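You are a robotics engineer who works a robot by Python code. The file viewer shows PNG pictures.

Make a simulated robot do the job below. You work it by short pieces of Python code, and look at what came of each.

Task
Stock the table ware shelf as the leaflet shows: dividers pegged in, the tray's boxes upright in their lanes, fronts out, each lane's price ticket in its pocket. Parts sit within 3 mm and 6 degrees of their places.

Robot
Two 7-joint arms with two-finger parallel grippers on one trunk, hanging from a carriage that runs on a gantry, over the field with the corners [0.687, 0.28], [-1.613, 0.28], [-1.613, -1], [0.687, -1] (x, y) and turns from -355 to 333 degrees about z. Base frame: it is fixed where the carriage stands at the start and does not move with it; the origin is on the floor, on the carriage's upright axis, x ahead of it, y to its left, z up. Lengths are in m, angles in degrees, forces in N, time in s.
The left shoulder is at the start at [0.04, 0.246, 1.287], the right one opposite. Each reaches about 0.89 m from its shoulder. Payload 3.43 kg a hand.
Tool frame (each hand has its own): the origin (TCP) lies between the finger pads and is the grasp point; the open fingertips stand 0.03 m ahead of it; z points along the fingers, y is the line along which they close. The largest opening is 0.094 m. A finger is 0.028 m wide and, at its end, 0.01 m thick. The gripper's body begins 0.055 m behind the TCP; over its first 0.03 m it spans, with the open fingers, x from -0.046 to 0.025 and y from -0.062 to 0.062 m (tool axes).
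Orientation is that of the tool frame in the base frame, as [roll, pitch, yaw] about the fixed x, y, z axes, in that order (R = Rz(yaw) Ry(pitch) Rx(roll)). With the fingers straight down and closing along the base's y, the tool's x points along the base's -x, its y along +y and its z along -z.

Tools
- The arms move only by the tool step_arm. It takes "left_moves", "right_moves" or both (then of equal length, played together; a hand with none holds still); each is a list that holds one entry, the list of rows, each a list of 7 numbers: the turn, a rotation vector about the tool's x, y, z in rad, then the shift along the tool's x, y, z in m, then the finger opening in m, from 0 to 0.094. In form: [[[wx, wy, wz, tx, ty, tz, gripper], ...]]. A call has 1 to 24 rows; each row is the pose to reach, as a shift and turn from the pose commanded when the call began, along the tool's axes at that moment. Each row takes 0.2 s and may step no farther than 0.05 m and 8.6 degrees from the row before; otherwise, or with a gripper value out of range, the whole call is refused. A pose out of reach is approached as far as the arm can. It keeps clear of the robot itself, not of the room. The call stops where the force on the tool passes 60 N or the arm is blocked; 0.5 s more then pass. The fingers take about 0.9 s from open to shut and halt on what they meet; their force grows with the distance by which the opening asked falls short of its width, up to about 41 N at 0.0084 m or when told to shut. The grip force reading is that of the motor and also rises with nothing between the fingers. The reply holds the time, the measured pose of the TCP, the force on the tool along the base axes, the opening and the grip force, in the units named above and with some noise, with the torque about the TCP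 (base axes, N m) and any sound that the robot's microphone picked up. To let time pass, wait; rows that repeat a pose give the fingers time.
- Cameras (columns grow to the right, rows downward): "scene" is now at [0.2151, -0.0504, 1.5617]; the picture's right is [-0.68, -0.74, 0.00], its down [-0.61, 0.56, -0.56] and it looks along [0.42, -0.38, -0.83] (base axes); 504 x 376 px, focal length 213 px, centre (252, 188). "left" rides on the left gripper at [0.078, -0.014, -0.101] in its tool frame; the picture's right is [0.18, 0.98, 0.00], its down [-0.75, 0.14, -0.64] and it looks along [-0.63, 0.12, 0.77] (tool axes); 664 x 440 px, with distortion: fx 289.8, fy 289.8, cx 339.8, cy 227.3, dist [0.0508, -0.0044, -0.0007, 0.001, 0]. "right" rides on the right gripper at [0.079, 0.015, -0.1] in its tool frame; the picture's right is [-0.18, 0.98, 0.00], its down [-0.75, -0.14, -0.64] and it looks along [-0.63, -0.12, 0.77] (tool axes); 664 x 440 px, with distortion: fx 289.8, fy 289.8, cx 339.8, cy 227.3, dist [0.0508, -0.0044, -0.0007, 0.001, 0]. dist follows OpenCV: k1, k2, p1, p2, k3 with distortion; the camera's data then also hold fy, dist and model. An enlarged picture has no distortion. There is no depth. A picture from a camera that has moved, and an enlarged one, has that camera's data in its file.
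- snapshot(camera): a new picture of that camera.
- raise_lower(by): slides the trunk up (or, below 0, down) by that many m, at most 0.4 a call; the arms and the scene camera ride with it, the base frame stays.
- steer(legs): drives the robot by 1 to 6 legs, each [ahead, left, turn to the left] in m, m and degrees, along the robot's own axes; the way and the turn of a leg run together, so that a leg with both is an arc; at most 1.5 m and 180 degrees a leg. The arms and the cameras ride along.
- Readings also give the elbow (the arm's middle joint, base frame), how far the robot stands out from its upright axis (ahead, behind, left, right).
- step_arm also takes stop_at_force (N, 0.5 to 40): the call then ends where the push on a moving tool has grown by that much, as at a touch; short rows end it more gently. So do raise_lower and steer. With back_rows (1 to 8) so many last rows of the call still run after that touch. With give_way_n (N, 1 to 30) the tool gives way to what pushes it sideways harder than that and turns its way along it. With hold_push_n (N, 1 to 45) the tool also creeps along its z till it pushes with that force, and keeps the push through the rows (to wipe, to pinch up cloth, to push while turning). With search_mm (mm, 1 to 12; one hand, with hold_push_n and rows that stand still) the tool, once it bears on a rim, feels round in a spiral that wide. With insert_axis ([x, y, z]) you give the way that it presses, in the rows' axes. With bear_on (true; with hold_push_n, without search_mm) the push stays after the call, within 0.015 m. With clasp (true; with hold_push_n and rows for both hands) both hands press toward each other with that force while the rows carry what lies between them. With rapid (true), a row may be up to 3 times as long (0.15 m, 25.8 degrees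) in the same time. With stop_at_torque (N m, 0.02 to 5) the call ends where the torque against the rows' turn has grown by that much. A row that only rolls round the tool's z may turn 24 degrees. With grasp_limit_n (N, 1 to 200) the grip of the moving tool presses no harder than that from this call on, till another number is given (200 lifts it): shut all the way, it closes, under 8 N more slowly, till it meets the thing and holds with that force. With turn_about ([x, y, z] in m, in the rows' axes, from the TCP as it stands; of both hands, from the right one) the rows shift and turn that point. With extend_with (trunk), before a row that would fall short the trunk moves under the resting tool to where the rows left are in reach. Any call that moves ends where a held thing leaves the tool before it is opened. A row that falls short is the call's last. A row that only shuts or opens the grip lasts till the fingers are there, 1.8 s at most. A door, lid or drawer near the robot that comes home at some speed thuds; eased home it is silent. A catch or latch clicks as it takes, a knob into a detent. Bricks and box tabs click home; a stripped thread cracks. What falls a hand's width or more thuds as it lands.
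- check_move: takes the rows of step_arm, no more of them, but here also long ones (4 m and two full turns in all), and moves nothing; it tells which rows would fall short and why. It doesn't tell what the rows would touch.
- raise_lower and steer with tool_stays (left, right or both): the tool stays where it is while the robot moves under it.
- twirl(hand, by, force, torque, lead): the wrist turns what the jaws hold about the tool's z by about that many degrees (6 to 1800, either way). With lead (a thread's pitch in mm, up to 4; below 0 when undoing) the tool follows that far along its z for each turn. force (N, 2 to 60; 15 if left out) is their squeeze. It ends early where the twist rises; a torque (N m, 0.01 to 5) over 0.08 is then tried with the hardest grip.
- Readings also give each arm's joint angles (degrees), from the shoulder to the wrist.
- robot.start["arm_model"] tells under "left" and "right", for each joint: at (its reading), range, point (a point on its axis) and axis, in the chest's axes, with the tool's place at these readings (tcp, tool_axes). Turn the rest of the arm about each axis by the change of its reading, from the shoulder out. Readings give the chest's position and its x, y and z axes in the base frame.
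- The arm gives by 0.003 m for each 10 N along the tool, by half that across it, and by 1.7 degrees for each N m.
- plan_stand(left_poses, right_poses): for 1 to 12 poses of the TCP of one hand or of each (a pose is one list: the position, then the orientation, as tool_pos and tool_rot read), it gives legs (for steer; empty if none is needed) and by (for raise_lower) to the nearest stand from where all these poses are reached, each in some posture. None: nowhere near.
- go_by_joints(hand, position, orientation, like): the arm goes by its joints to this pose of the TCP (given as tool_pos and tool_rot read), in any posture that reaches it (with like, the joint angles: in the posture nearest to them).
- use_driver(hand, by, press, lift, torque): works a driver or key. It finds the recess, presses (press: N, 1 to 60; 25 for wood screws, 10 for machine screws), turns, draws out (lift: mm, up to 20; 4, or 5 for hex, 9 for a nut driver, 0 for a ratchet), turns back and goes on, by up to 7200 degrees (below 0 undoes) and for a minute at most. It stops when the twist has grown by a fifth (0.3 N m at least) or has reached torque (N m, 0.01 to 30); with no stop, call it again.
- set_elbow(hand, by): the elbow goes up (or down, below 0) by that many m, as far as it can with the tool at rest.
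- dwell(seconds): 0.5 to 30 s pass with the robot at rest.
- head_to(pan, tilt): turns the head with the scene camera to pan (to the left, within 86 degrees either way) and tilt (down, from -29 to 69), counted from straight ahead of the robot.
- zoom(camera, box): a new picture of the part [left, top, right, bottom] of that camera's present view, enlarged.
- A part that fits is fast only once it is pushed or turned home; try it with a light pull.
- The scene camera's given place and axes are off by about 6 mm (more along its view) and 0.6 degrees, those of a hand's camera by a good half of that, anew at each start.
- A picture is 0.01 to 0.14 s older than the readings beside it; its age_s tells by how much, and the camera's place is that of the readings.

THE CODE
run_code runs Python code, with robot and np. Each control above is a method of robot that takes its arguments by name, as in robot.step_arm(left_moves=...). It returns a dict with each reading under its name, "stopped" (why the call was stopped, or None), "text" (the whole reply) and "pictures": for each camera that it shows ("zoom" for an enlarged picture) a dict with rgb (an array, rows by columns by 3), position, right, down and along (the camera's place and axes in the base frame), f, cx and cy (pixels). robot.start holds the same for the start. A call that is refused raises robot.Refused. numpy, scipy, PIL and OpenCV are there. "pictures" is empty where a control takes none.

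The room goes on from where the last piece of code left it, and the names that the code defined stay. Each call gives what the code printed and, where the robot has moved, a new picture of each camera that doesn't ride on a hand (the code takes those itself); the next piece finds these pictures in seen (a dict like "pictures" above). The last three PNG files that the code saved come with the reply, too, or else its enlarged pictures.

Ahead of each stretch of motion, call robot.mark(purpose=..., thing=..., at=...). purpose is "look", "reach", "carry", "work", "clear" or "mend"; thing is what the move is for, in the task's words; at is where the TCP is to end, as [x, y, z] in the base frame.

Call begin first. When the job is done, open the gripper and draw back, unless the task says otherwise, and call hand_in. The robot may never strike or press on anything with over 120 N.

Request:
begin()

```text
The code runs in /workdir/runs/start0.
time: 0.0
left_tool_pos: [0.5406, 0.3747, 1.2794]
left_tool_rot: [-179.9, 0.0, 180.0]
left_force: [0.7, 0.2, -0.9]
left_ft_torque: [-0.05, -0.02, 0.02]
left_finger_gap: 0.0941
left_grasp_force: 0.1
left_joint angles: [135.9, -10.0, 123.6, 73.7, 83.7, 49.3, -142.6]
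left_elbow: [0.2861, 0.2141, 1.5171]
right_tool_pos: [0.3035, -0.4327, 1.2649]
right_tool_rot: [-180.0, 0.0, -180.0]
right_force: [0.1, 0.9, 0.6]
right_ft_torque: [0.01, -0.02, 0.02]
right_finger_gap: 0.0942
right_grasp_force: 0.1
right_joint angles: [15.0, 130.7, 5.3, 123.6, -83.6, 44.8, 122.6]
right_elbow: [0.0111, -0.5018, 1.5113]
trunk travel left (down, up): [-0.44, 0.341]
robot x, y, heading: [0.0025, 0.0019, 0.0]
stands out: [0.595, 0.094, 0.474, 0.585]
chest position: [-0.0006, 0.0001, 1.2861]
chest axes: [[1.0, 0.0, 0.0], [0.0, 1.0, 0.0], [0.0, 0.0, 1.0]]
head pan, tilt: [-42.5, 55.7]
at 0 s; pictures: scene
```

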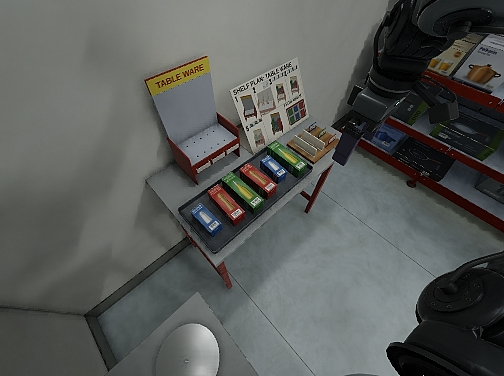

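```python
from PIL import Image
print(robot.start.keys())
print(robot.start['text'] if 'text' in robot.start else '')
print(robot.start['arm_model'])
def save(p,name):
    Image.fromarray(np.asarray(p['rgb']).astype(np.uint8)).save(name)
z=robot.zoom(camera='scene',box=[225,50,315,160]); print(z['text']); 
p=z['pictures']['zoom']; print({k:v for k,v in p.items() if k!='rgb'}, p['rgb'].shape); save(p,'leaf.png')
z=robot.zoom(camera='scene',box=[135,50,255,190]); save(z['pictures']['zoom'],'shelf.png')
z=robot.zoom(camera='scene',box=[170,115,345,260]); save(z['pictures']['zoom'],'tray.png')
```

```text
dict_keys(['stopped', 'text', 'time', 'left_tool_pos', 'left_tool_rot', 'left_force', 'left_ft_torque', 'left_finger_gap', 'left_grasp_force', 'left_joint angles', 'left_elbow', 'right_tool_pos', 'right_tool_rot', 'right_force', 'right_ft_torque', 'right_finger_gap', 'right_grasp_force', 'right_joint angles', 'right_elbow', 'trunk travel left (down, up)', 'robot x, y, heading', 'stands out', 'chest position', 'chest axes', 'head pan, tilt', 'pictures', 'arm_model'])
time: 0.0
left_tool_pos: [0.5406, 0.3747, 1.2794]
left_tool_rot: [-179.9, 0.0, 180.0]
left_force: [0.7, 0.2, -0.9]
left_ft_torque: [-0.05, -0.02, 0.02]
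left_finger_gap: 0.0941
left_grasp_force: 0.1
left_joint angles: [135.9, -10.0, 123.6, 73.7, 83.7, 49.3, -142.6]
left_elbow: [0.2861, 0.2141, 1.5171]
right_tool_pos: [0.3035, -0.4327, 1.2649]
right_tool_rot: [-180.0, 0.0, -180.0]
right_force: [0.1, 0.9, 0.6]
right_ft_torque: [0.01, -0.02, 0.02]
right_finger_gap: 0.0942
right_grasp_force: 0.1
right_joint angles: [15.0, 130.7, 5.3, 123.6, -83.6, 44.8, 122.6]
right_elbow: [0.0111, -0.5018, 1.5113]
trunk travel left (down, up): [-0.44, 0.341]
robot x, y, heading: [0.0025, 0.0019, 0.0]
stands out: [0.595, 0.094, 0.474, 0.585]
chest position: [-0.0006, 0.0001, 1.2861]
chest axes: [[1.0, 0.0, 0.0], [0.0, 1.0, 0.0], [0.0, 0.0, 1.0]]
head pan, tilt: [-42.5, 55.7]
{'left': {'at': [135.91, -9.96, 123.6, 73.71, 83.65, 49.28, -142.62], 'range': [[-66.0, 170.0], [-23.0, 147.0], [-147.0, 147.0], [2.0, 144.0], [-84.0, 84.0], [-115.0, 115.0], [-172.0, 172.0]], 'point': [[0.04, 0.1732, 0.0], [0.04, 0.2462, 0.0], [0.1097, 0.2286, 0.0719], [0.2878, 0.2132, 0.2309], [0.4936, 0.41, 0.2342], [0.5407, 0.374, 0.1832], [0.5407, 0.374, 0.1282]], 'axis': [[0.0, -1.0, 0.0], [-0.7182, 0.0, 0.6958], [-0.6854, 0.1729, -0.7074], [-0.5316, 0.5451, 0.6483], [-0.5183, 0.3961, -0.758], [0.6071, 0.7946, 0.0001], [-0.0001, 0.0, 1.0]], 'slides': [False, False, False, False, False, False, False], 'tcp': [0.5407, 0.374, -0.0068], 'tool_axes': [[-1.0, 0.0001, -0.0001], [0.0001, 1.0, 0.0], [0.0001, 0.0, -1.0]]}, 'right': {'at': [14.98, 130.7, 5.25, 123.58, -83.65, 44.78, 122.56], 'range': [[-66.0, 170.0], [-23.0, 147.0], [-147.0, 147.0], [2.0, 144.0], [-84.0, 84.0], [-115.0, 115.0], [-172.0, 172.0]], 'point': [[0.04, -0.1732, 0.0], [0.04, -0.2462, 0.0], [0.0229, -0.3232, 0.0641], [0.0124, -0.5012, 0.2236], [0.2733, -0.3871, 0.2235], [0.303, -0.4335, 0.168], [0.303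, -0.4335, 0.113]], 'axis': [[0.0, -1.0, 0.0], [-0.966, 0.0, -0.2585], [-0.1686, -0.7581, 0.63], [-0.2835, 0.6494, 0.7056], [0.3818, -0.5985, 0.7043], [0.8429, 0.538, 0.0003], [0.0002, 0.0003, -1.0]], 'slides': [False, False, False, False, False, False, False], 'tcp': [0.303, -0.4334, -0.022], 'tool_axes': [[-1.0, 0.0002, -0.0002], [0.0002, 1.0, 0.0003], [0.0002, 0.0003, -1.0]]}}
3.42 times; it has an f, cx and cy of its own
{'position': array([ 0.2151, -0.0504,  1.5617]), 'right': array([-0.6752, -0.7376,  0.    ]), 'down': array([-0.6093,  0.5578, -0.5636]), 'along': array([ 0.4157, -0.3805, -0.8261]), 'f': 726.7, 'cx': 190.5, 'cy': 471.7, 'age_s': 0.123} (376, 504, 3)
at 0 s; pictures: leaf.png, shelf.png, tray.png
```

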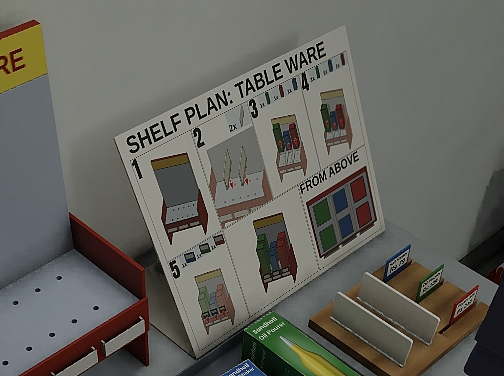

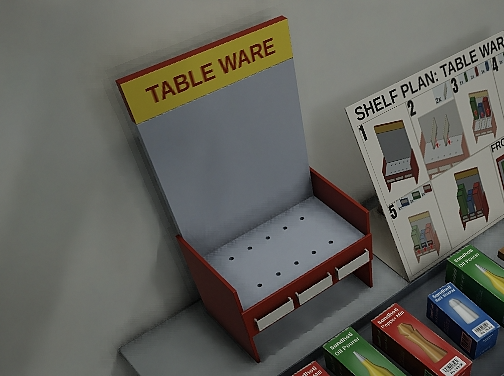

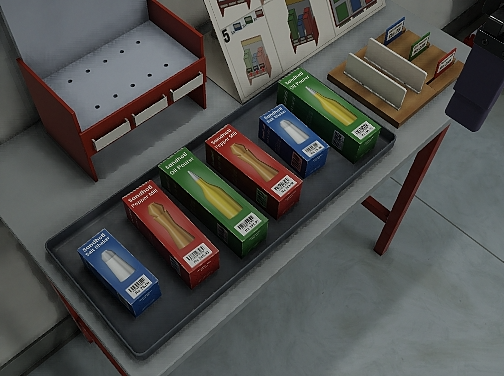

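```python
def zm(cam,box,name,up=2):
    z=robot.zoom(camera=cam,box=box); p=z['pictures']['zoom']
    im=Image.fromarray(np.asarray(p['rgb']).astype(np.uint8))
    if up!=1: im=im.resize((im.width*up,im.height*up),Image.LANCZOS)
    im.save(name); return p
p=zm('scene',[228,58,312,121],'a.png')
p=zm('scene',[232,92,316,155],'b.png')
p=zm('scene',[275,108,359,171],'c.png')
```

```text
at 0 s; pictures: a.png, b.png, c.png
```

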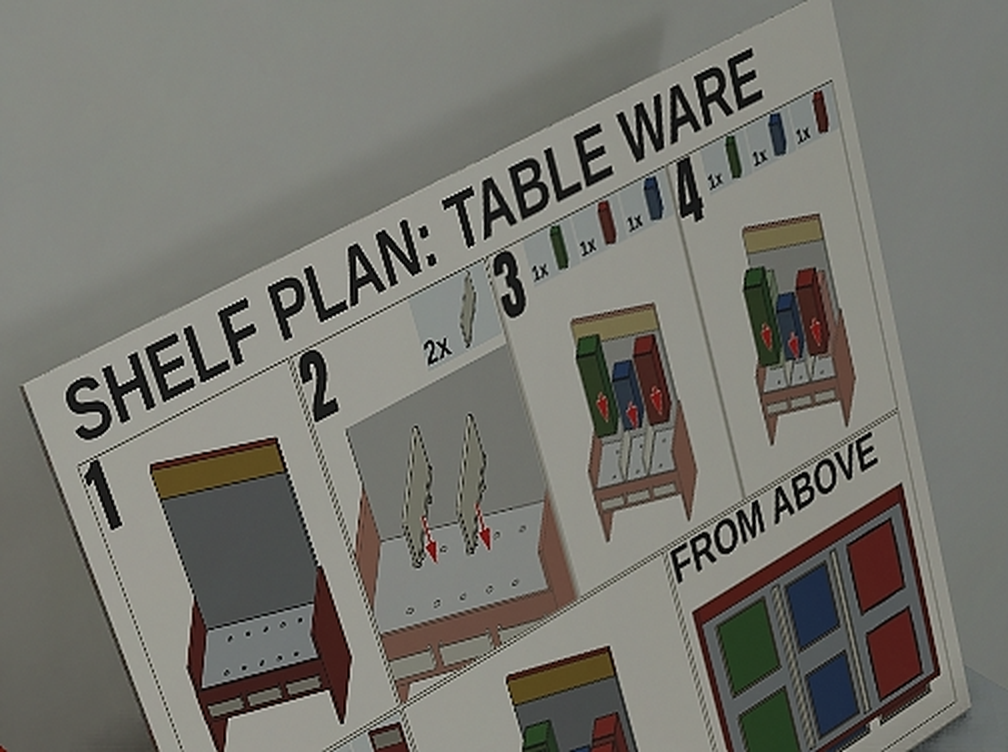

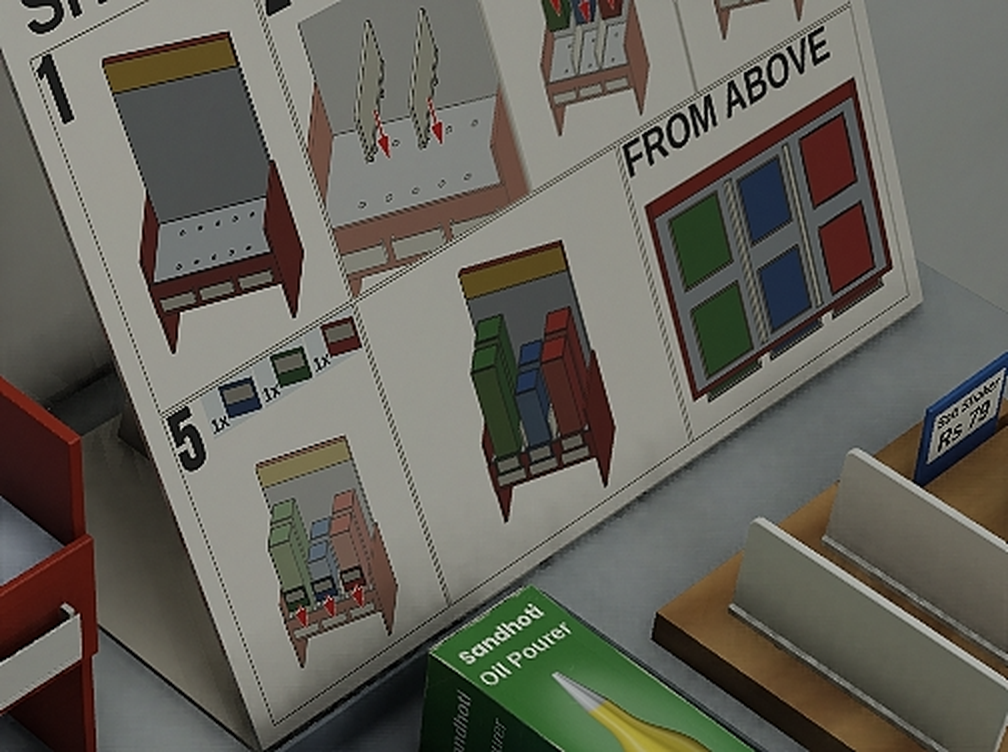

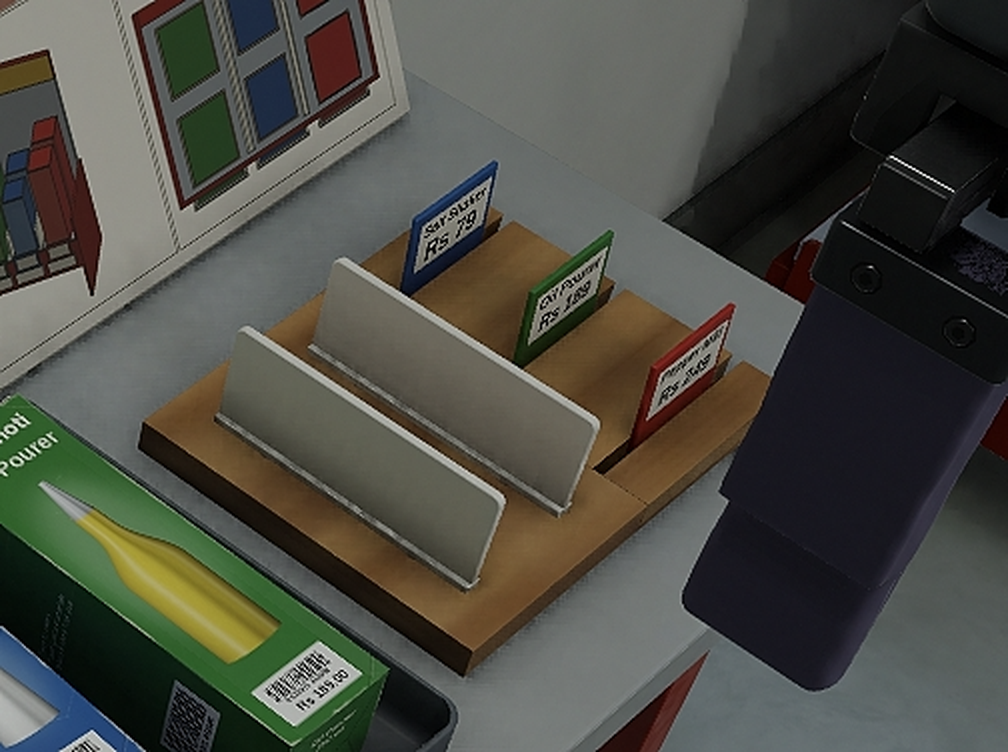

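```python
S0=robot.snapshot(camera='scene')['pictures']['scene']
R0=robot.snapshot(camera='right')['pictures']['right']
L0=robot.snapshot(camera='left')['pictures']['left']
for p in (S0,R0,L0): print({k:v for k,v in p.items() if k!='rgb'})
def up(p,name,k=2):
    im=Image.fromarray(np.asarray(p['rgb']).astype(np.uint8)); im.resize((im.width*k,im.height*k),Image.LANCZOS).save(name)
up(S0,'s.png');up(R0,'r.png');up(L0,'l.png')
```

```text
{'position': array([ 0.2151, -0.0504,  1.5617]), 'right': array([-0.6752, -0.7376,  0.    ]), 'down': array([-0.6093,  0.5578, -0.5636]), 'along': array([ 0.4157, -0.3805, -0.8261]), 'f': 212.6, 'cx': 252.0, 'cy': 188.0, 'age_s': 0.123}
{'position': array([ 0.2238, -0.4188,  1.3656]), 'right': array([1.844e-01, 9.829e-01, 8.000e-04]), 'down': array([ 0.752 , -0.1416,  0.6438]), 'along': array([ 0.6329, -0.1181, -0.7651]), 'f': 289.8, 'cx': 339.8, 'cy': 227.3, 'fy': 289.8, 'dist': array([ 0.0508, -0.0044, -0.0007,  0.001 ,  0.    ]), 'model': 'radial', 'age_s': 0.118}
{'position': array([0.4635, 0.3581, 1.3803]), 'right': array([-0.1842,  0.9829, -0.0012]), 'down': array([0.7539, 0.1421, 0.6414]), 'along': array([ 0.6306,  0.1173, -0.7672]), 'f': 289.8, 'cx': 339.8, 'cy': 227.3, 'fy': 289.8, 'dist': array([ 0.0508, -0.0044, -0.0007,  0.001 ,  0.    ]), 'model': 'radial', 'age_s': 0.115}
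at 0 s; pictures: s.png, r.png, l.png
```

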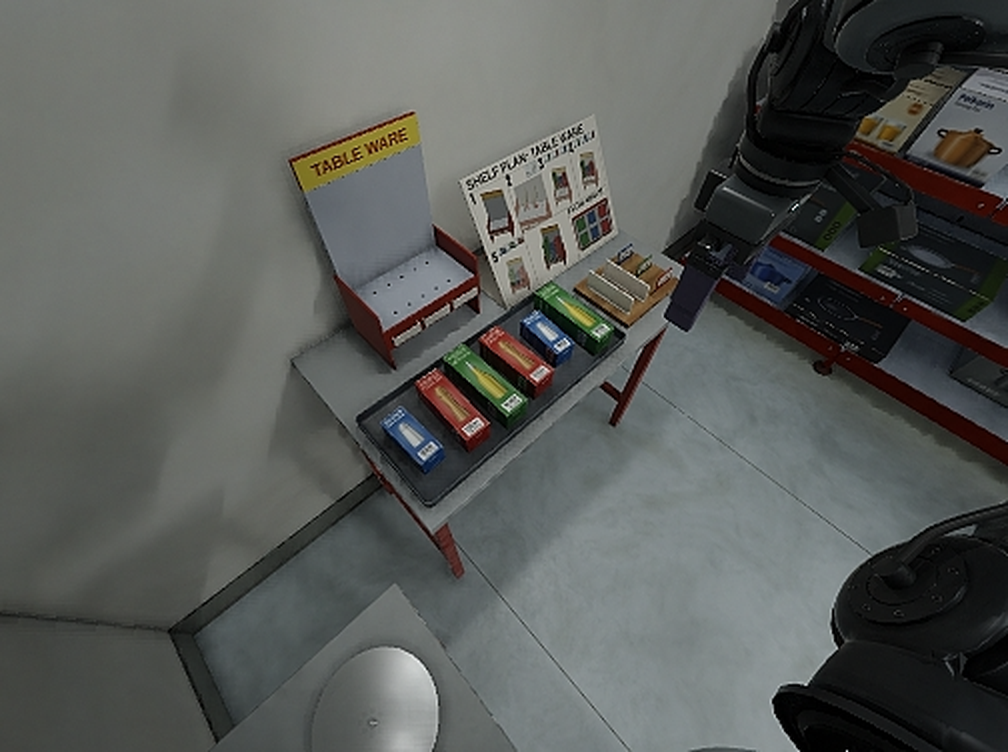

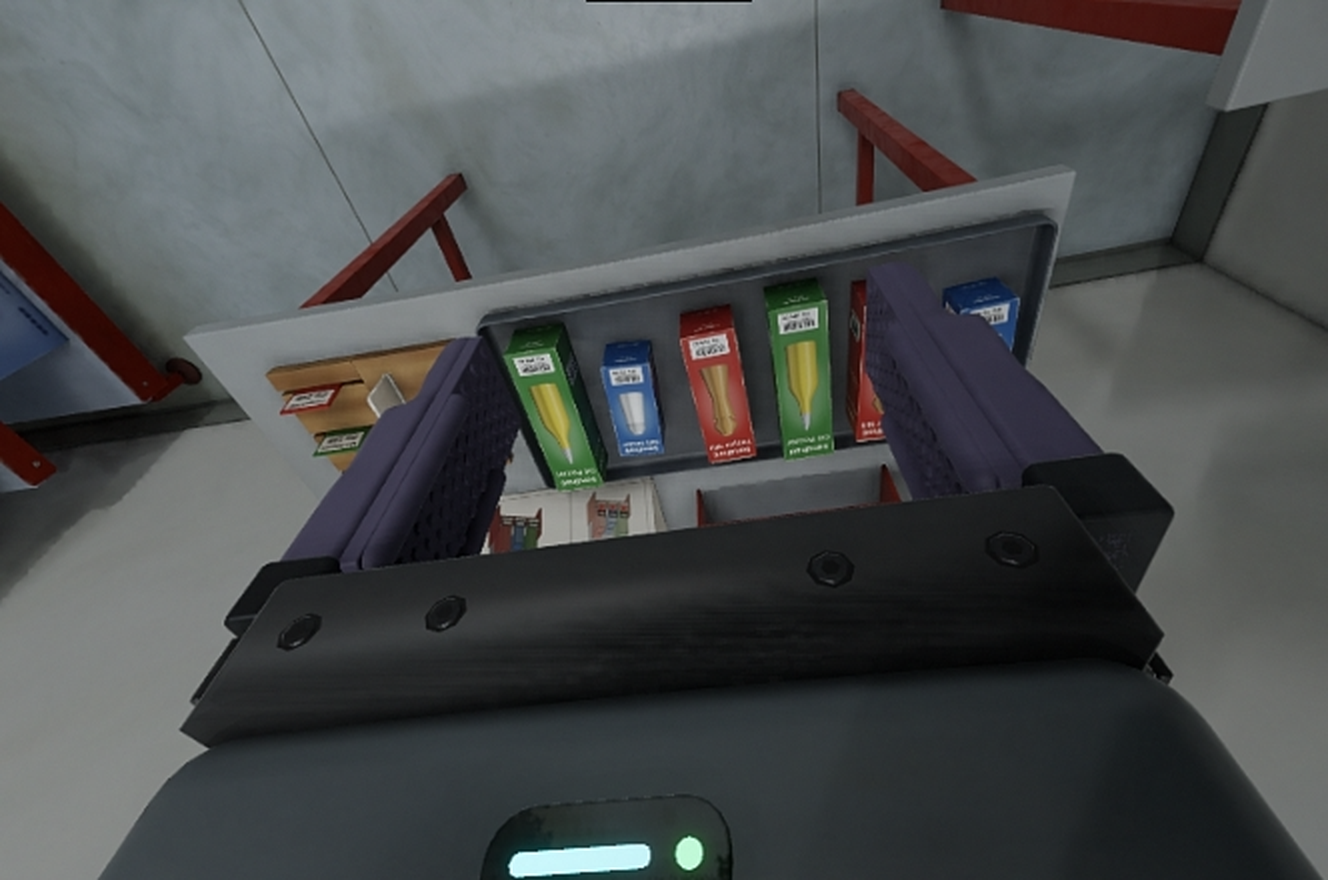

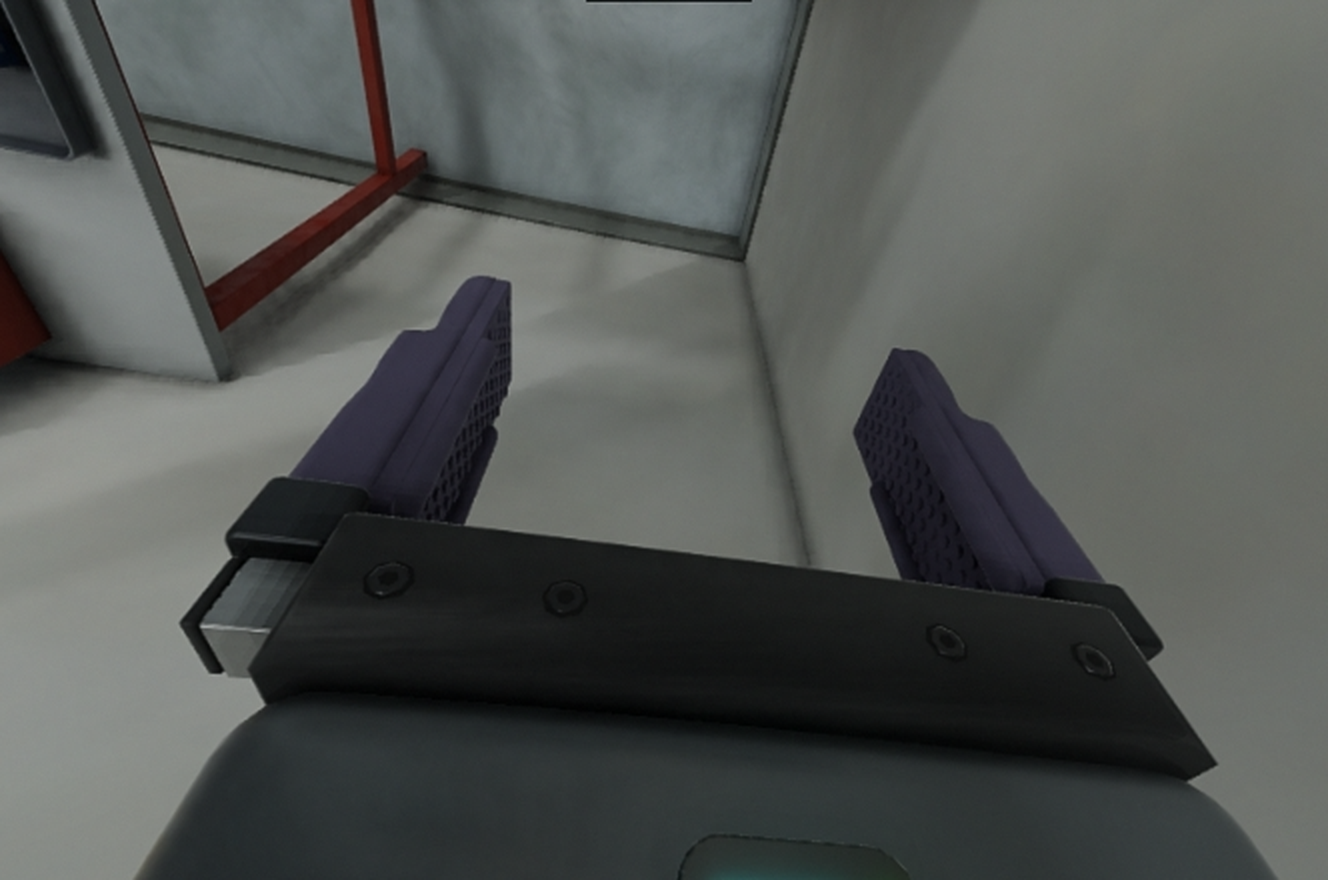

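```python
import cv2
from scipy.spatial.transform import Rotation as Rot
np.set_printoptions(precision=4,suppress=True,linewidth=160)
def ray(p,u,v):
    if 'dist' in p and p['dist'] is not None and np.any(p['dist']):
        K=np.array([[p['f'],0,p['cx']],[0,p.get('fy',p['f']),p['cy']],[0,0,1.]])
        x,y=cv2.undistortPoints(np.array([[[u,v]]],float),K,np.array(p['dist'],float))[0,0]
    else:
        x=(u-p['cx'])/p['f']; y=(v-p['cy'])/p['f']
    d=np.array(p['along'])+x*np.array(p['right'])+y*np.array(p['down'])
    return np.array(p['position']),d/np.linalg.norm(d)
def proj(p,X):
    X=np.atleast_2d(np.array(X,float))-p['position']
    c=np.stack([X@p['right'],X@p['down'],X@p['along']],1)
    x=c[:,0]/c[:,2]; y=c[:,1]/c[:,2]
    if 'dist' in p and p['dist'] is not None and np.any(p['dist']):
        k1,k2,p1,p2,k3=p['dist']; r2=x*x+y*y; g=1+k1*r2+k2*r2**2+k3*r2**3
        x,y=x*g+2*p1*x*y+p2*(r2+2*x*x), y*g+p1*(r2+2*y*y)+2*p2*x*y
    return np.stack([p['cx']+p['f']*x,p['cy']+p['f']*y],1)
def tri(*obs):
    A=np.zeros((3,3));b=np.zeros(3);rs=[]
    for p,u,v in obs:
        o,d=ray(p,u,v);M=np.eye(3)-np.outer(d,d);A+=M;b+=M@o;rs.append((o,M))
    X=np.linalg.solve(A,b)
    return X,[round(float(np.linalg.norm(M@(X-o))),4) for o,M in rs]
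def onz(p,u,v,z):
    o,d=ray(p,u,v); return o+d*(z-o[2])/d[2]
def onx(p,u,v,x):
    o,d=ray(p,u,v); return o+d*(x-o[0])/d[0]
def ony(p,u,v,y):
    o,d=ray(p,u,v); return o+d*(y-o[1])/d[1]
print(tri((S0,432/2,533/2),(R0,1074/2,172/2)))
print(tri((S0,683/2,268/2),(R0,186/2,337/2)))
print(tri((S0,292/2,361/2),(L0,220/2,378/2)))
zt=0.75
print(robot.start['robot x, y, heading'])
zr=robot.zoom(camera='right',box=[230,110,470,270])['pictures']['zoom']; up(zr,'r.png')
zs=robot.zoom(camera='scene',box=[175,130,325,255])['pictures']['zoom']; up(zs,'s.png')
print(zr['rgb'].shape,zs['rgb'].shape)
```

```text
(array([ 0.4469, -0.0881,  0.7724]), [0.001, 0.001])
(array([ 0.498 , -1.0216,  0.7663]), [0.0491, 0.0491])
(array([ 0.9149, -0.0789,  0.8237]), [0.0062, 0.0062])
[0.0025, 0.0019, 0.0]
(441, 664, 3) (376, 504, 3)
at 0 s; pictures: r.png, s.png
```

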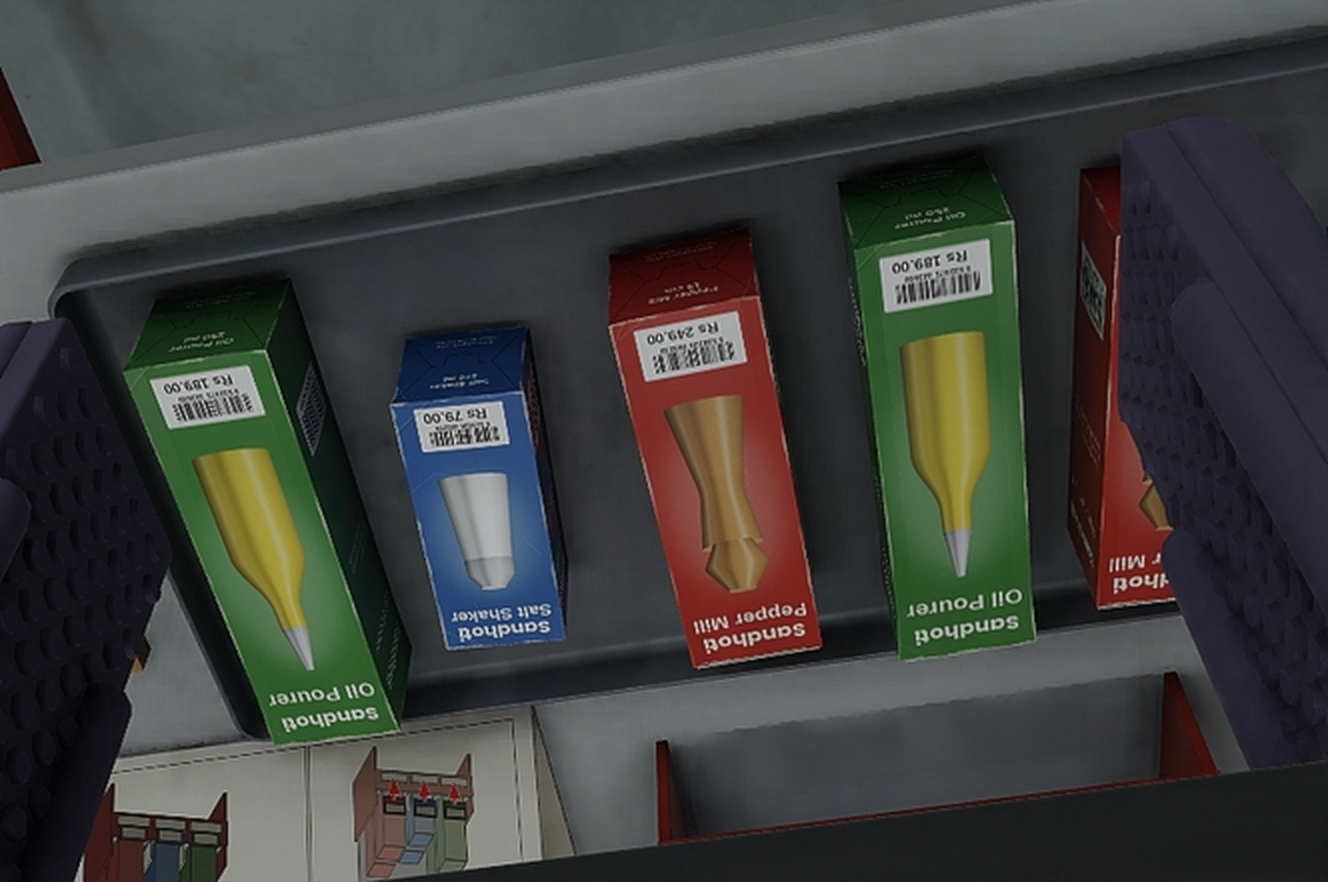

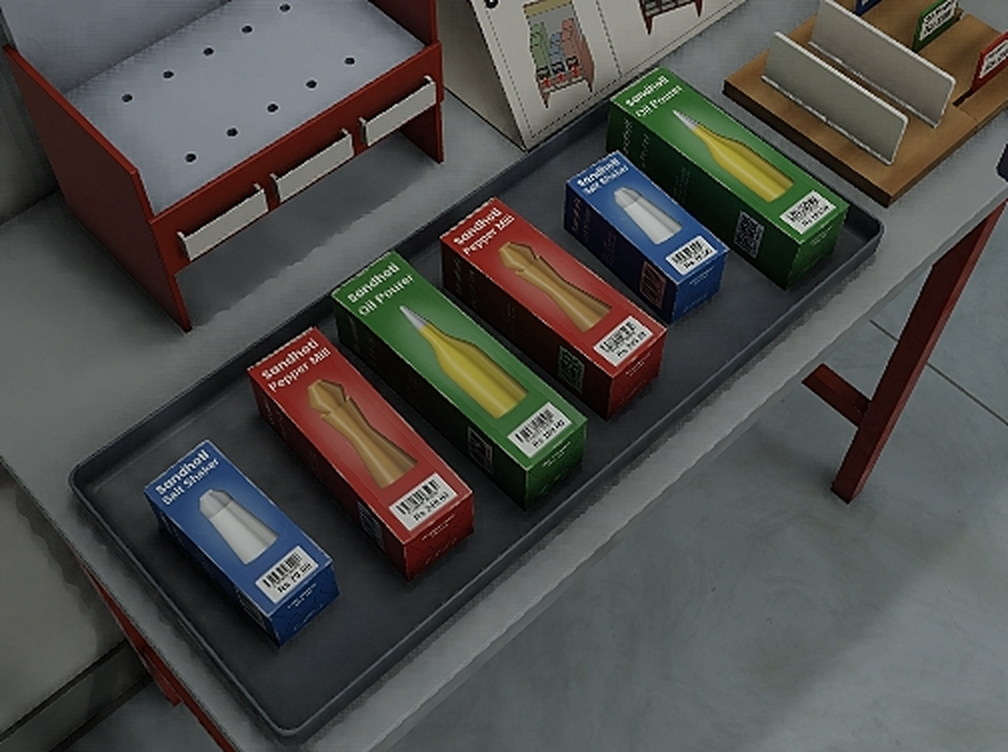

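```python
def h(u): return (u+0.5)/2-0.5
boxes_px={'g1':([(611,100),(658,67),(850,205),(803,245)],[(400,730),(276,744),(124,370),(266,350)]),
'b1':([(567,183),(617,151),(728,249),(678,287)],[(564,639),(447,649),(390,404),(522,394)]),
'r1':([(441,236),(496,198),(667,330),(612,378)],[(821,648),(694,667),(610,324),(760,294)]),
'g2':([(332,293),(391,250),(588,420),(527,474)],[(1036,641),(900,660),(857,249),(1014,220)])}
for k,(a,b) in boxes_px.items():
    P=[]
    for (u,v),(u2,v2) in zip(a,b):
        X,e=tri((zs,u/2,v/2),(zr,u2/2,v2/2));P.append(X);print(k,X,e)
    P=np.array(P);print('  w',np.linalg.norm(P[0]-P[1]),np.linalg.norm(P[2]-P[3]),'l',np.linalg.norm(P[1]-P[2]),np.linalg.norm(P[0]-P[3]))
print('g1 bottom',tri((zs,787/2,289/2),(zr,290/2,279/2)))
print('b1 bottom',tri((zs,670/2,323/2),(zr,529/2,326/2)))
print('r1 bottom',tri((zs,607/2,420/2),(zr,749/2,228/2)))
print('g2 bottom',tri((zs,527/2,511/2),(zr,985/2,157/2)))
print('shelf foot L',tri((zs,190/2,329/2),(zr,1176/2,674/2)))
print('shelf foot R',tri((zs,442/2,162/2),(zr,657/2,742/2)))
zsh=robot.zoom(camera='scene',box=[160,105,250,188])['pictures']['zoom']; up(zsh,'s.png',3); print(zsh['rgb'].shape,zsh['f'])
```

```text
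g1 [ 0.7122 -0.6102  0.8204] [0.0035, 0.0035]
g1 [ 0.7214 -0.6758  0.8079] [0.0036, 0.0036]
g1 [ 0.5089 -0.6647  0.8207] [0.0053, 0.0053]
g1 [ 0.5064 -0.605   0.8265] [0.0042, 0.0042]
  w 0.06736179158241562 0.06000750566517056 l 0.21318557843013888 0.20598370052778175
b1 [ 0.673  -0.5238  0.8191] [0.0032, 0.0032]
b1 [ 0.6721 -0.5776  0.816 ] [0.0036, 0.0036]
b1 [ 0.5448 -0.5681  0.8165] [0.0049, 0.0049]
b1 [ 0.5462 -0.5142  0.8194] [0.003, 0.003]
  w 0.05386618850747625 0.0539576765018224 l 0.12760118279627067 0.12717163080713142
r1 [ 0.6904 -0.4122  0.8305] [0.0038, 0.0038]
r1 [ 0.6932 -0.4687  0.8271] [0.0033, 0.0033]
r1 [ 0.5186 -0.4738  0.8301] [0.0049, 0.0049]
r1 [ 0.5159 -0.4169  0.8312] [0.0047, 0.0047]
  w 0.05672800254574696 0.056960292903786486 l 0.17469418915259502 0.1744997558236699
g2 [ 0.701  -0.32    0.8334] [0.0037, 0.0037]
g2 [ 0.7073 -0.3784  0.8267] [0.004, 0.004]
g2 [ 0.5022 -0.3803  0.8348] [0.0042, 0.0042]
g2 [ 0.5013 -0.3241  0.8328] [0.0034, 0.0034]
  w 0.05910237683923913 0.05620144580254683 l 0.20533195254863565 0.19974624120749707
g1 bottom (array([ 0.5073, -0.6044,  0.7706]), [0.0056, 0.0056])
b1 bottom (array([ 0.5448, -0.5128,  0.7733]), [0.0056, 0.0056])
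r1 bottom (array([ 0.5162, -0.4172,  0.7757]), [0.0047, 0.0047])
g2 bottom (array([ 0.5011, -0.3248,  0.7795]), [0.0037, 0.0037])
shelf foot L (array([ 0.7852, -0.2423,  0.7763]), [0.0033, 0.0033])
shelf foot R (array([ 0.7997, -0.5017,  0.7581]), [0.0027, 0.0027])
(376, 504, 3) 963.1
at 0 s; pictures: s.png
```

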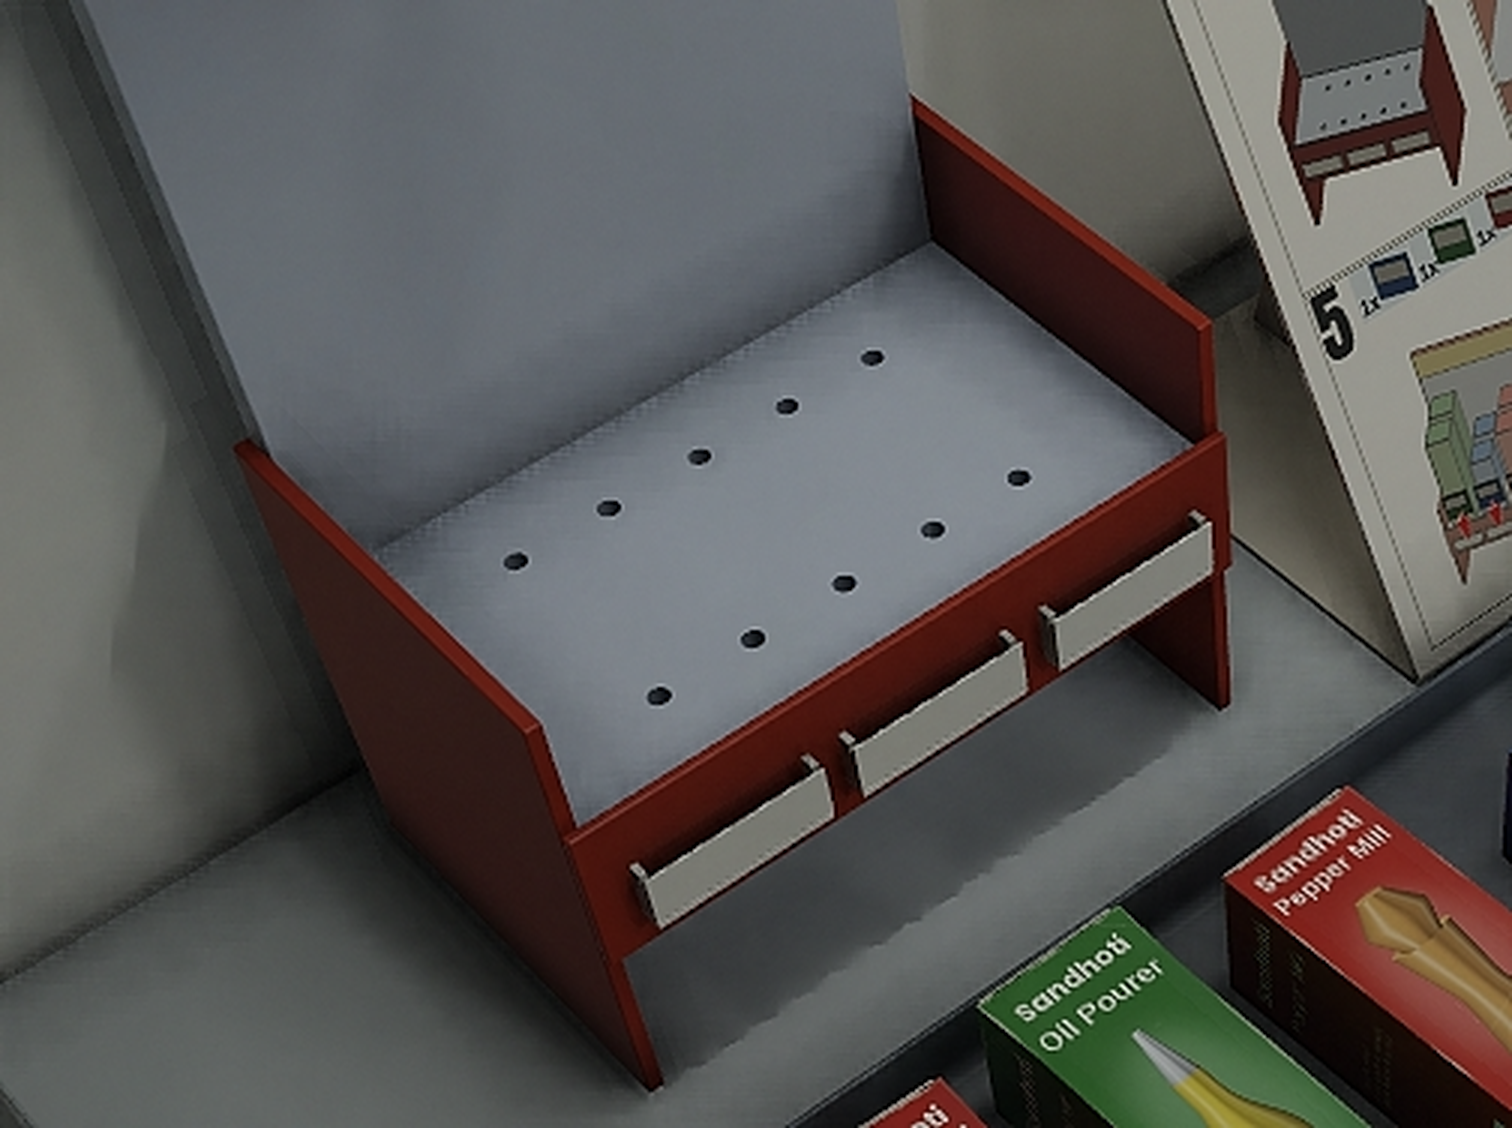

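```python
zt=0.77
def q(u,v): return u/3,v/3
fL=onz(zsh,*q(655,1090),zt); fR=onz(zsh,*q(1226,709),zt); print(fL,fR)
x0=(fL[0]+fR[0])/2
for n,(u,v) in dict(sideL_top=(531,733),sideR_top=(1208,325),lipL=(572,842),lipR=(1224,436),lipbotL=(625,960),lipbotR=(1229,567)).items():
    print(n,onx(zsh,*q(u,v),fL[0] if 'L' in n else fR[0]))
holes_px=[(516,561),(609,508),(699,456),(787,406),(872,357),(659,696),(752,638),(843,583),(932,529),(1018,477)]
for zd in (0.87,0.88,0.89):
    print(zd); print(np.array([onz(zsh,*q(u,v),zd) for u,v in holes_px]).T); print(onz(zsh,*q(932,240),zd))
zk=robot.zoom(camera='scene',box=[275,108,359,171])['pictures']['zoom']
for n,(u,v,z) in dict(c1=(141,450,zt),c2=(468,675,zt),d1a=(217,420,.79),d1b=(470,588,.79),d2a=(309,347,.79),d2b=(562,515,.79),tb=(403,292,.79),tg=(515,365,.79),tr=(633,445,.79)).items():
    print(n,onz(zk,u/2,v/2,z))
```

```text
[ 0.792  -0.2428  0.77  ] [ 0.7931 -0.4953  0.77  ]
sideL_top [ 0.792  -0.2449  0.9451]
sideR_top [ 0.7931 -0.499   0.9461]
lipL [ 0.792  -0.2452  0.8967]
lipR [ 0.7931 -0.5026  0.8976]
lipbotL [ 0.792  -0.2483  0.8364]
lipbotR [ 0.7931 -0.501   0.8384]
0.87
[[ 0.9311  0.9312  0.9317  0.9317  0.9321  0.848   0.8488  0.8489  0.8492  0.8493]
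 [-0.3072 -0.3443 -0.3814 -0.4186 -0.4557 -0.3078 -0.3449 -0.3818 -0.4191 -0.4561]
 [ 0.87    0.87    0.87    0.87    0.87    0.87    0.87    0.87    0.87    0.87  ]]
[ 0.9685 -0.51    0.87  ]
0.88
[[ 0.9207  0.9209  0.9213  0.9214  0.9218  0.8388  0.8396  0.8398  0.84    0.8401]
 [-0.3035 -0.34   -0.3767 -0.4133 -0.4498 -0.3041 -0.3406 -0.377  -0.4137 -0.4502]
 [ 0.88    0.88    0.88    0.88    0.88    0.88    0.88    0.88    0.88    0.88  ]]
[ 0.9576 -0.5034  0.88  ]
0.89
[[ 0.9104  0.9105  0.9109  0.911   0.9114  0.8297  0.8304  0.8306  0.8308  0.831 ]
 [-0.2998 -0.3358 -0.3719 -0.4079 -0.444  -0.3004 -0.3364 -0.3722 -0.4084 -0.4443]
 [ 0.89    0.89    0.89    0.89    0.89    0.89    0.89    0.89    0.89    0.89  ]]
[ 0.9467 -0.4967  0.89  ]
c1 [ 0.6887 -0.7285  0.77  ]
c2 [ 0.5116 -0.7314  0.77  ]
d1a [ 0.6669 -0.7489  0.79  ]
d1b [ 0.5327 -0.7518  0.79  ]
d2a [ 0.6698 -0.8131  0.79  ]
d2b [ 0.5324 -0.8128  0.79  ]
tb [ 0.6645 -0.8716  0.79  ]
tg [ 0.6015 -0.8708  0.79  ]
tr [ 0.5371 -0.8684  0.79  ]
at 0 s; pictures: 014_zoom.png
```

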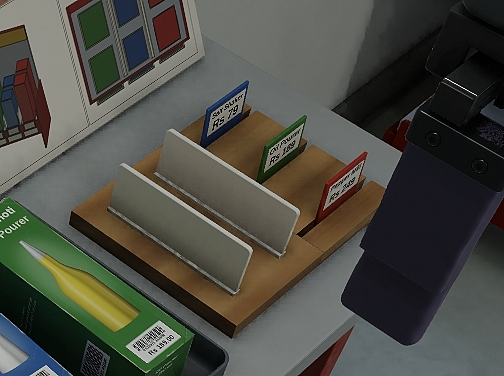

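```python
from scipy.optimize import least_squares
AM=robot.start['arm_model']
def fk(side,qd,full=False):
    m=AM[side]; R=np.eye(3); t=np.zeros(3); pts=[]; axs=[]
    for i in range(7):
        a=np.array(m['axis'][i]);a/=np.linalg.norm(a);p=np.array(m['point'][i])
        pts.append(R@p+t); axs.append(R@a)
        Ri=Rot.from_rotvec(a*np.radians(qd[i]-m['at'][i])).as_matrix()
        t=t+R@(p-Ri@p); R=R@Ri
    P=R@np.array(m['tcp'])+t; Rt=R@np.array(m['tool_axes']).T
    return (P,Rt,np.array(pts),np.array(axs)) if full else (P,Rt)
def Rb(beta,yaw=0,flip=False):
    # beta: lean of the fingers from straight down toward +x ; yaw about base z
    R=Rot.from_euler('z',yaw,degrees=True).as_matrix()@Rot.from_euler('y',-beta,degrees=True).as_matrix()@np.diag([-1.,1,-1])
    return R@np.diag([-1.,-1,1]) if flip else R
def ik(side,P,R,q0,w=0.02,iters=60):
    rg=np.array(AM[side]['range']); mid=rg.mean(1); hw=(rg[:,1]-rg[:,0])/2
    qd=np.array(q0,float)
    for it in range(iters):
        p,r,pts,axs=fk(side,qd,True)
        e=np.r_[P-p,0.3*Rot.from_matrix(R@r.T).as_rotvec()]
        J=np.vstack([np.cross(axs,p-pts).T,0.3*axs.T])
        Jp=J.T@np.linalg.inv(J@J.T+1e-4*np.eye(6))
        g=-((qd-mid)/hw)**5*0.5
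        dq=Jp@e+(np.eye(7)-Jp@J)@g*(0.3 if it<iters-8 else 0)
        dq=dq*min(1,0.3/max(1e-9,np.abs(dq).max()))
        qd=np.clip(qd+np.degrees(dq),rg[:,0],rg[:,1])
    p,r,pts,axs=fk(side,qd,True)
    err=np.linalg.norm(np.r_[P-p,0.3*Rot.from_matrix(R@r.T).as_rotvec()])
    return qd,err,np.min(np.minimum(qd-rg[:,0],rg[:,1]-qd)),pts[3]
print(Rb(30)[:,2], fk('right',AM['right']['at']))
poses={'d1':([.6,-.75,.85],Rb(15)),'d2':([.6,-.81,.85],Rb(15)),'dp':([.875,-.337,.95],Rb(15)),
'g1':([.65,-.64,.81],Rb(-30)),'r1':([.64,-.445,.81],Rb(-30)),'b2':([.63,-.16,.81],Rb(-30)),
'pg':([.915,-.294,1.03],Rb(60)),'pr':([.83,-.452,1.0],Rb(60)),'pb':([.83,-.373,.98],Rb(60)),
'tr':([.53,-.9,.83],Rb(45)),'tb':([.65,-.9,.83],Rb(45)),'tp':([.77,-.294,.89],Rb(45))}
import time
t0=time.time()
for st in [(0.2,-0.3,1.287),(0.25,-0.3,1.2),(0.3,-0.3,1.287),(0.3,-0.2,1.2),(0.2,-0.2,1.15)]:
    print(st)
    for k,(P,R) in poses.items():
        qd,err,mg,el=ik('right',np.array(P)-st,R,AM['right']['at'],iters=40)
        print('  ',k,qd.round(0),round(err,4),round(mg),(el+st).round(2))
print(time.time()-t0)
```

```text
[ 0.5    0.    -0.866] (array([ 0.303 , -0.4334, -0.022 ]), array([[-1.    ,  0.0002,  0.0002],
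       [ 0.0002,  1.    ,  0.0003],
       [-0.0002,  0.0003, -1.    ]]))
(0.2, -0.3, 1.287)
   d1 [  4.  73. -24. 107. -60. -26. 102.] 0.0 24 [ 0.28 -0.87  1.18]
   d2 [  3.  79. -26. 100. -54. -17.  96.] 0.0 30 [ 0.27 -0.88  1.21]
   dp [-66. 147.  55.  75. -52.   5. 162.] 0.3311 0 [ 0.52 -0.71  1.39]
   g1 [-66. 147.  20.  77. -41.  45. 143.] 0.2037 0 [ 0.52 -0.72  1.38]
   r1 [-66. 147.  36.  86. -43.  38. 162.] 0.2768 0 [ 0.52 -0.72  1.38]
   b2 [-66. 147.  60.  88. -52.  27. 172.] 0.4837 0 [ 0.52 -0.71  1.39]
   pg [-66. 147.  62.  91. -49. -51. 167.] 0.3533 0 [ 0.52 -0.71  1.4 ]
   pr [-66. 147.  43. 106. -27. -53. 155.] 0.1216 0 [ 0.52 -0.71  1.39]
   pb [-66. 147.  52. 105. -43. -59. 169.] 0.25 0 [ 0.52 -0.71  1.39]
   tr [ 28.  95. -96.  98.  24.  -2.  88.] 0.0 46 [ 0.24 -0.89  1.28]
   tb [ 22.  84. -70.  87.   4.  -2.  88.] 0.0 57 [ 0.27 -0.88  1.23]
   tp [-66. 147.  65. 108. -78. -49. 172.] 0.4005 0 [ 0.52 -0.71  1.4 ]
(0.25, -0.3, 1.2)
   d1 [ 11.  97. -36. 125. -52. -15. 118.] 0.0 19 [ 0.31 -0.88  1.23]
   d2 [ 20. 101. -48. 118. -47.  -8. 109.] 0.0 26 [ 0.29 -0.88  1.25]
   dp [-66. 147.  64.  83. -64.   5. 163.] 0.2448 0 [ 0.57 -0.71  1.31]
   g1 [-66. 147.  25.  92. -52.  39. 141.] 0.0588 0 [ 0.57 -0.72  1.29]
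   r1 [-66. 147.  43.  98. -52.  36. 165.] 0.1646 0 [ 0.57 -0.71  1.3 ]
   b2 [-66. 147.  68.  96. -60.  28. 172.] 0.4064 0 [ 0.57 -0.71  1.31]
   pg [-66. 147.  72.  98. -67. -48. 172.] 0.2767 0 [ 0.57 -0.71  1.31]
   pr [-66. 147.  55. 119. -50. -52. 167.] 0.0108 0 [ 0.57 -0.71  1.3 ]
   pb [-66. 147.  69. 114. -75. -56. 172.] 0.1909 0 [ 0.57 -0.71  1.31]
   tr [  48.  114. -109.  113.   15.    2.   83.] 0.0 31 [ 0.2  -0.87  1.27]
   tb [ 35. 101. -84. 104.   3.  -3.  91.] 0.0 40 [ 0.27 -0.88  1.23]
   tp [-66. 147.  69. 115. -84. -41. 172.] 0.3028 0 [ 0.57 -0.71  1.31]
(0.3, -0.3, 1.287)
   d1 [ 16.  95. -60. 122. -34. -23. 107.] 0.0 22 [ 0.35 -0.89  1.29]
   d2 [ 21.  98. -67. 116. -30. -14. 102.] 0.0 28 [ 0.34 -0.89  1.31]
   dp [-66. 147.  58.  93. -55.  -3. 171.] 0.2521 0 [ 0.62 -0.71  1.39]
   g1 [-66. 147.  18.  96. -37.  31. 149.] 0.1373 0 [ 0.62 -0.72  1.38]
   r1 [-66. 147.  36. 103. -40.  26. 170.] 0.2299 0 [ 0.62 -0.72  1.38]
   b2 [-66. 147.  64. 103. -56.  17. 172.] 0.4585 0 [ 0.62 -0.71  1.4 ]
   pg [-66. 147.  73. 106. -84. -55. 172.] 0.3359 0 [ 0.62 -0.71  1.4 ]
   pr [-66. 147.  47. 123. -47. -66. 172.] 0.105 0 [ 0.62 -0.71  1.39]
   pb [-66. 147.  65. 119. -84. -63. 172.] 0.2905 0 [ 0.62 -0.71  1.4 ]
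   tr [  32.   99. -117.  102.   39.    0.   85.] 0.0 30 [ 0.31 -0.89  1.3 ]
   tb [ 27.  94. -93.  97.  21.  -3.  89.] 0.0 47 [ 0.34 -0.89  1.28]
   tp [-66. 147.  61. 120. -84. -47. 172.] 0.3679 0 [ 0.62 -0.71  1.39]
(0.3, -0.2, 1.2)
   d1 [ 33. 109. -68. 119. -39.  -4. 102.] 0.0 25 [ 0.3  -0.78  1.28]
   d2 [ 34. 109. -70. 109. -38.   4.  95.] 0.0 35 [ 0.3  -0.78  1.28]
   dp [-66. 147.  61.  95. -63.   3. 160.] 0.0897 0 [ 0.62 -0.61  1.31]
   g1 [-66. 140.  16.  95. -53.  35. 130.] 0.0096 0 [ 0.59 -0.66  1.28]
   r1 [-66. 147.  33. 108. -50.  31. 159.] 0.066 0 [ 0.62 -0.62  1.3 ]
   b2 [-66. 147.  63. 106. -57.  26. 172.] 0.3006 0 [ 0.62 -0.61  1.31]
   pg [-66. 147.  65. 110. -59. -48. 170.] 0.1009 0 [ 0.62 -0.61  1.31]
   pr [-54. 128.  36. 132. -28. -53. 144.] 0.0 12 [ 0.53 -0.7   1.31]
   pb [-66. 145.  51. 128. -53. -59. 172.] 0.0066 0 [ 0.61 -0.62  1.3 ]
   tr [  69.  119. -122.   96.    4.   20.   77.] 0.0 25 [ 0.2  -0.76  1.23]
   tb [ 44. 104. -97.  90.   8.  14.  90.] 0.0 43 [ 0.3  -0.78  1.23]
   tp [-66. 147.  63. 127. -83. -47. 172.] 0.2228 0 [ 0.62 -0.61  1.31]
(0.2, -0.2, 1.15)
   d1 [  5. 101. -23. 107. -55.   1. 106.] 0.0 29 [ 0.26 -0.78  1.2 ]
   d2 [  9. 100. -28.  97. -55.   6.  97.] 0.0 29 [ 0.26 -0.78  1.2 ]
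   dp [-66. 147.  63.  71. -66.  13. 146.] 0.1816 0 [ 0.52 -0.61  1.26]
   g1 [-66. 147.  17.  74. -61.  51. 120.] 0.0418 0 [ 0.52 -0.62  1.24]
   r1 [-66. 147.  39.  88. -64.  43. 145.] 0.0922 0 [ 0.52 -0.61  1.25]
   b2 [-66. 147.  59.  89. -59.  41. 172.] 0.3049 0 [ 0.52 -0.61  1.26]
   pg [-66. 147.  68.  90. -50. -37. 152.] 0.1362 0 [ 0.52 -0.61  1.26]
   pr [-55. 134.  45. 114. -32. -38. 144.] 0.0 11 [ 0.46 -0.68  1.27]
   pb [-65. 144.  56. 111. -43. -45. 155.] 0.0 1 [ 0.51 -0.62  1.25]
   tr [ 55. 112. -99.  96.  -2.  16.  86.] 0.0 35 [ 0.16 -0.77  1.2 ]
   tb [ 38.  97. -72.  84. -11.  14.  90.] 0.0 50 [ 0.24 -0.79  1.17]
   tp [-66. 147.  60. 111. -59. -39. 172.] 0.1308 0 [ 0.52 -0.61  1.26]
2.932706832885742
at 0 s; pictures: none, as the robot has not moved
```

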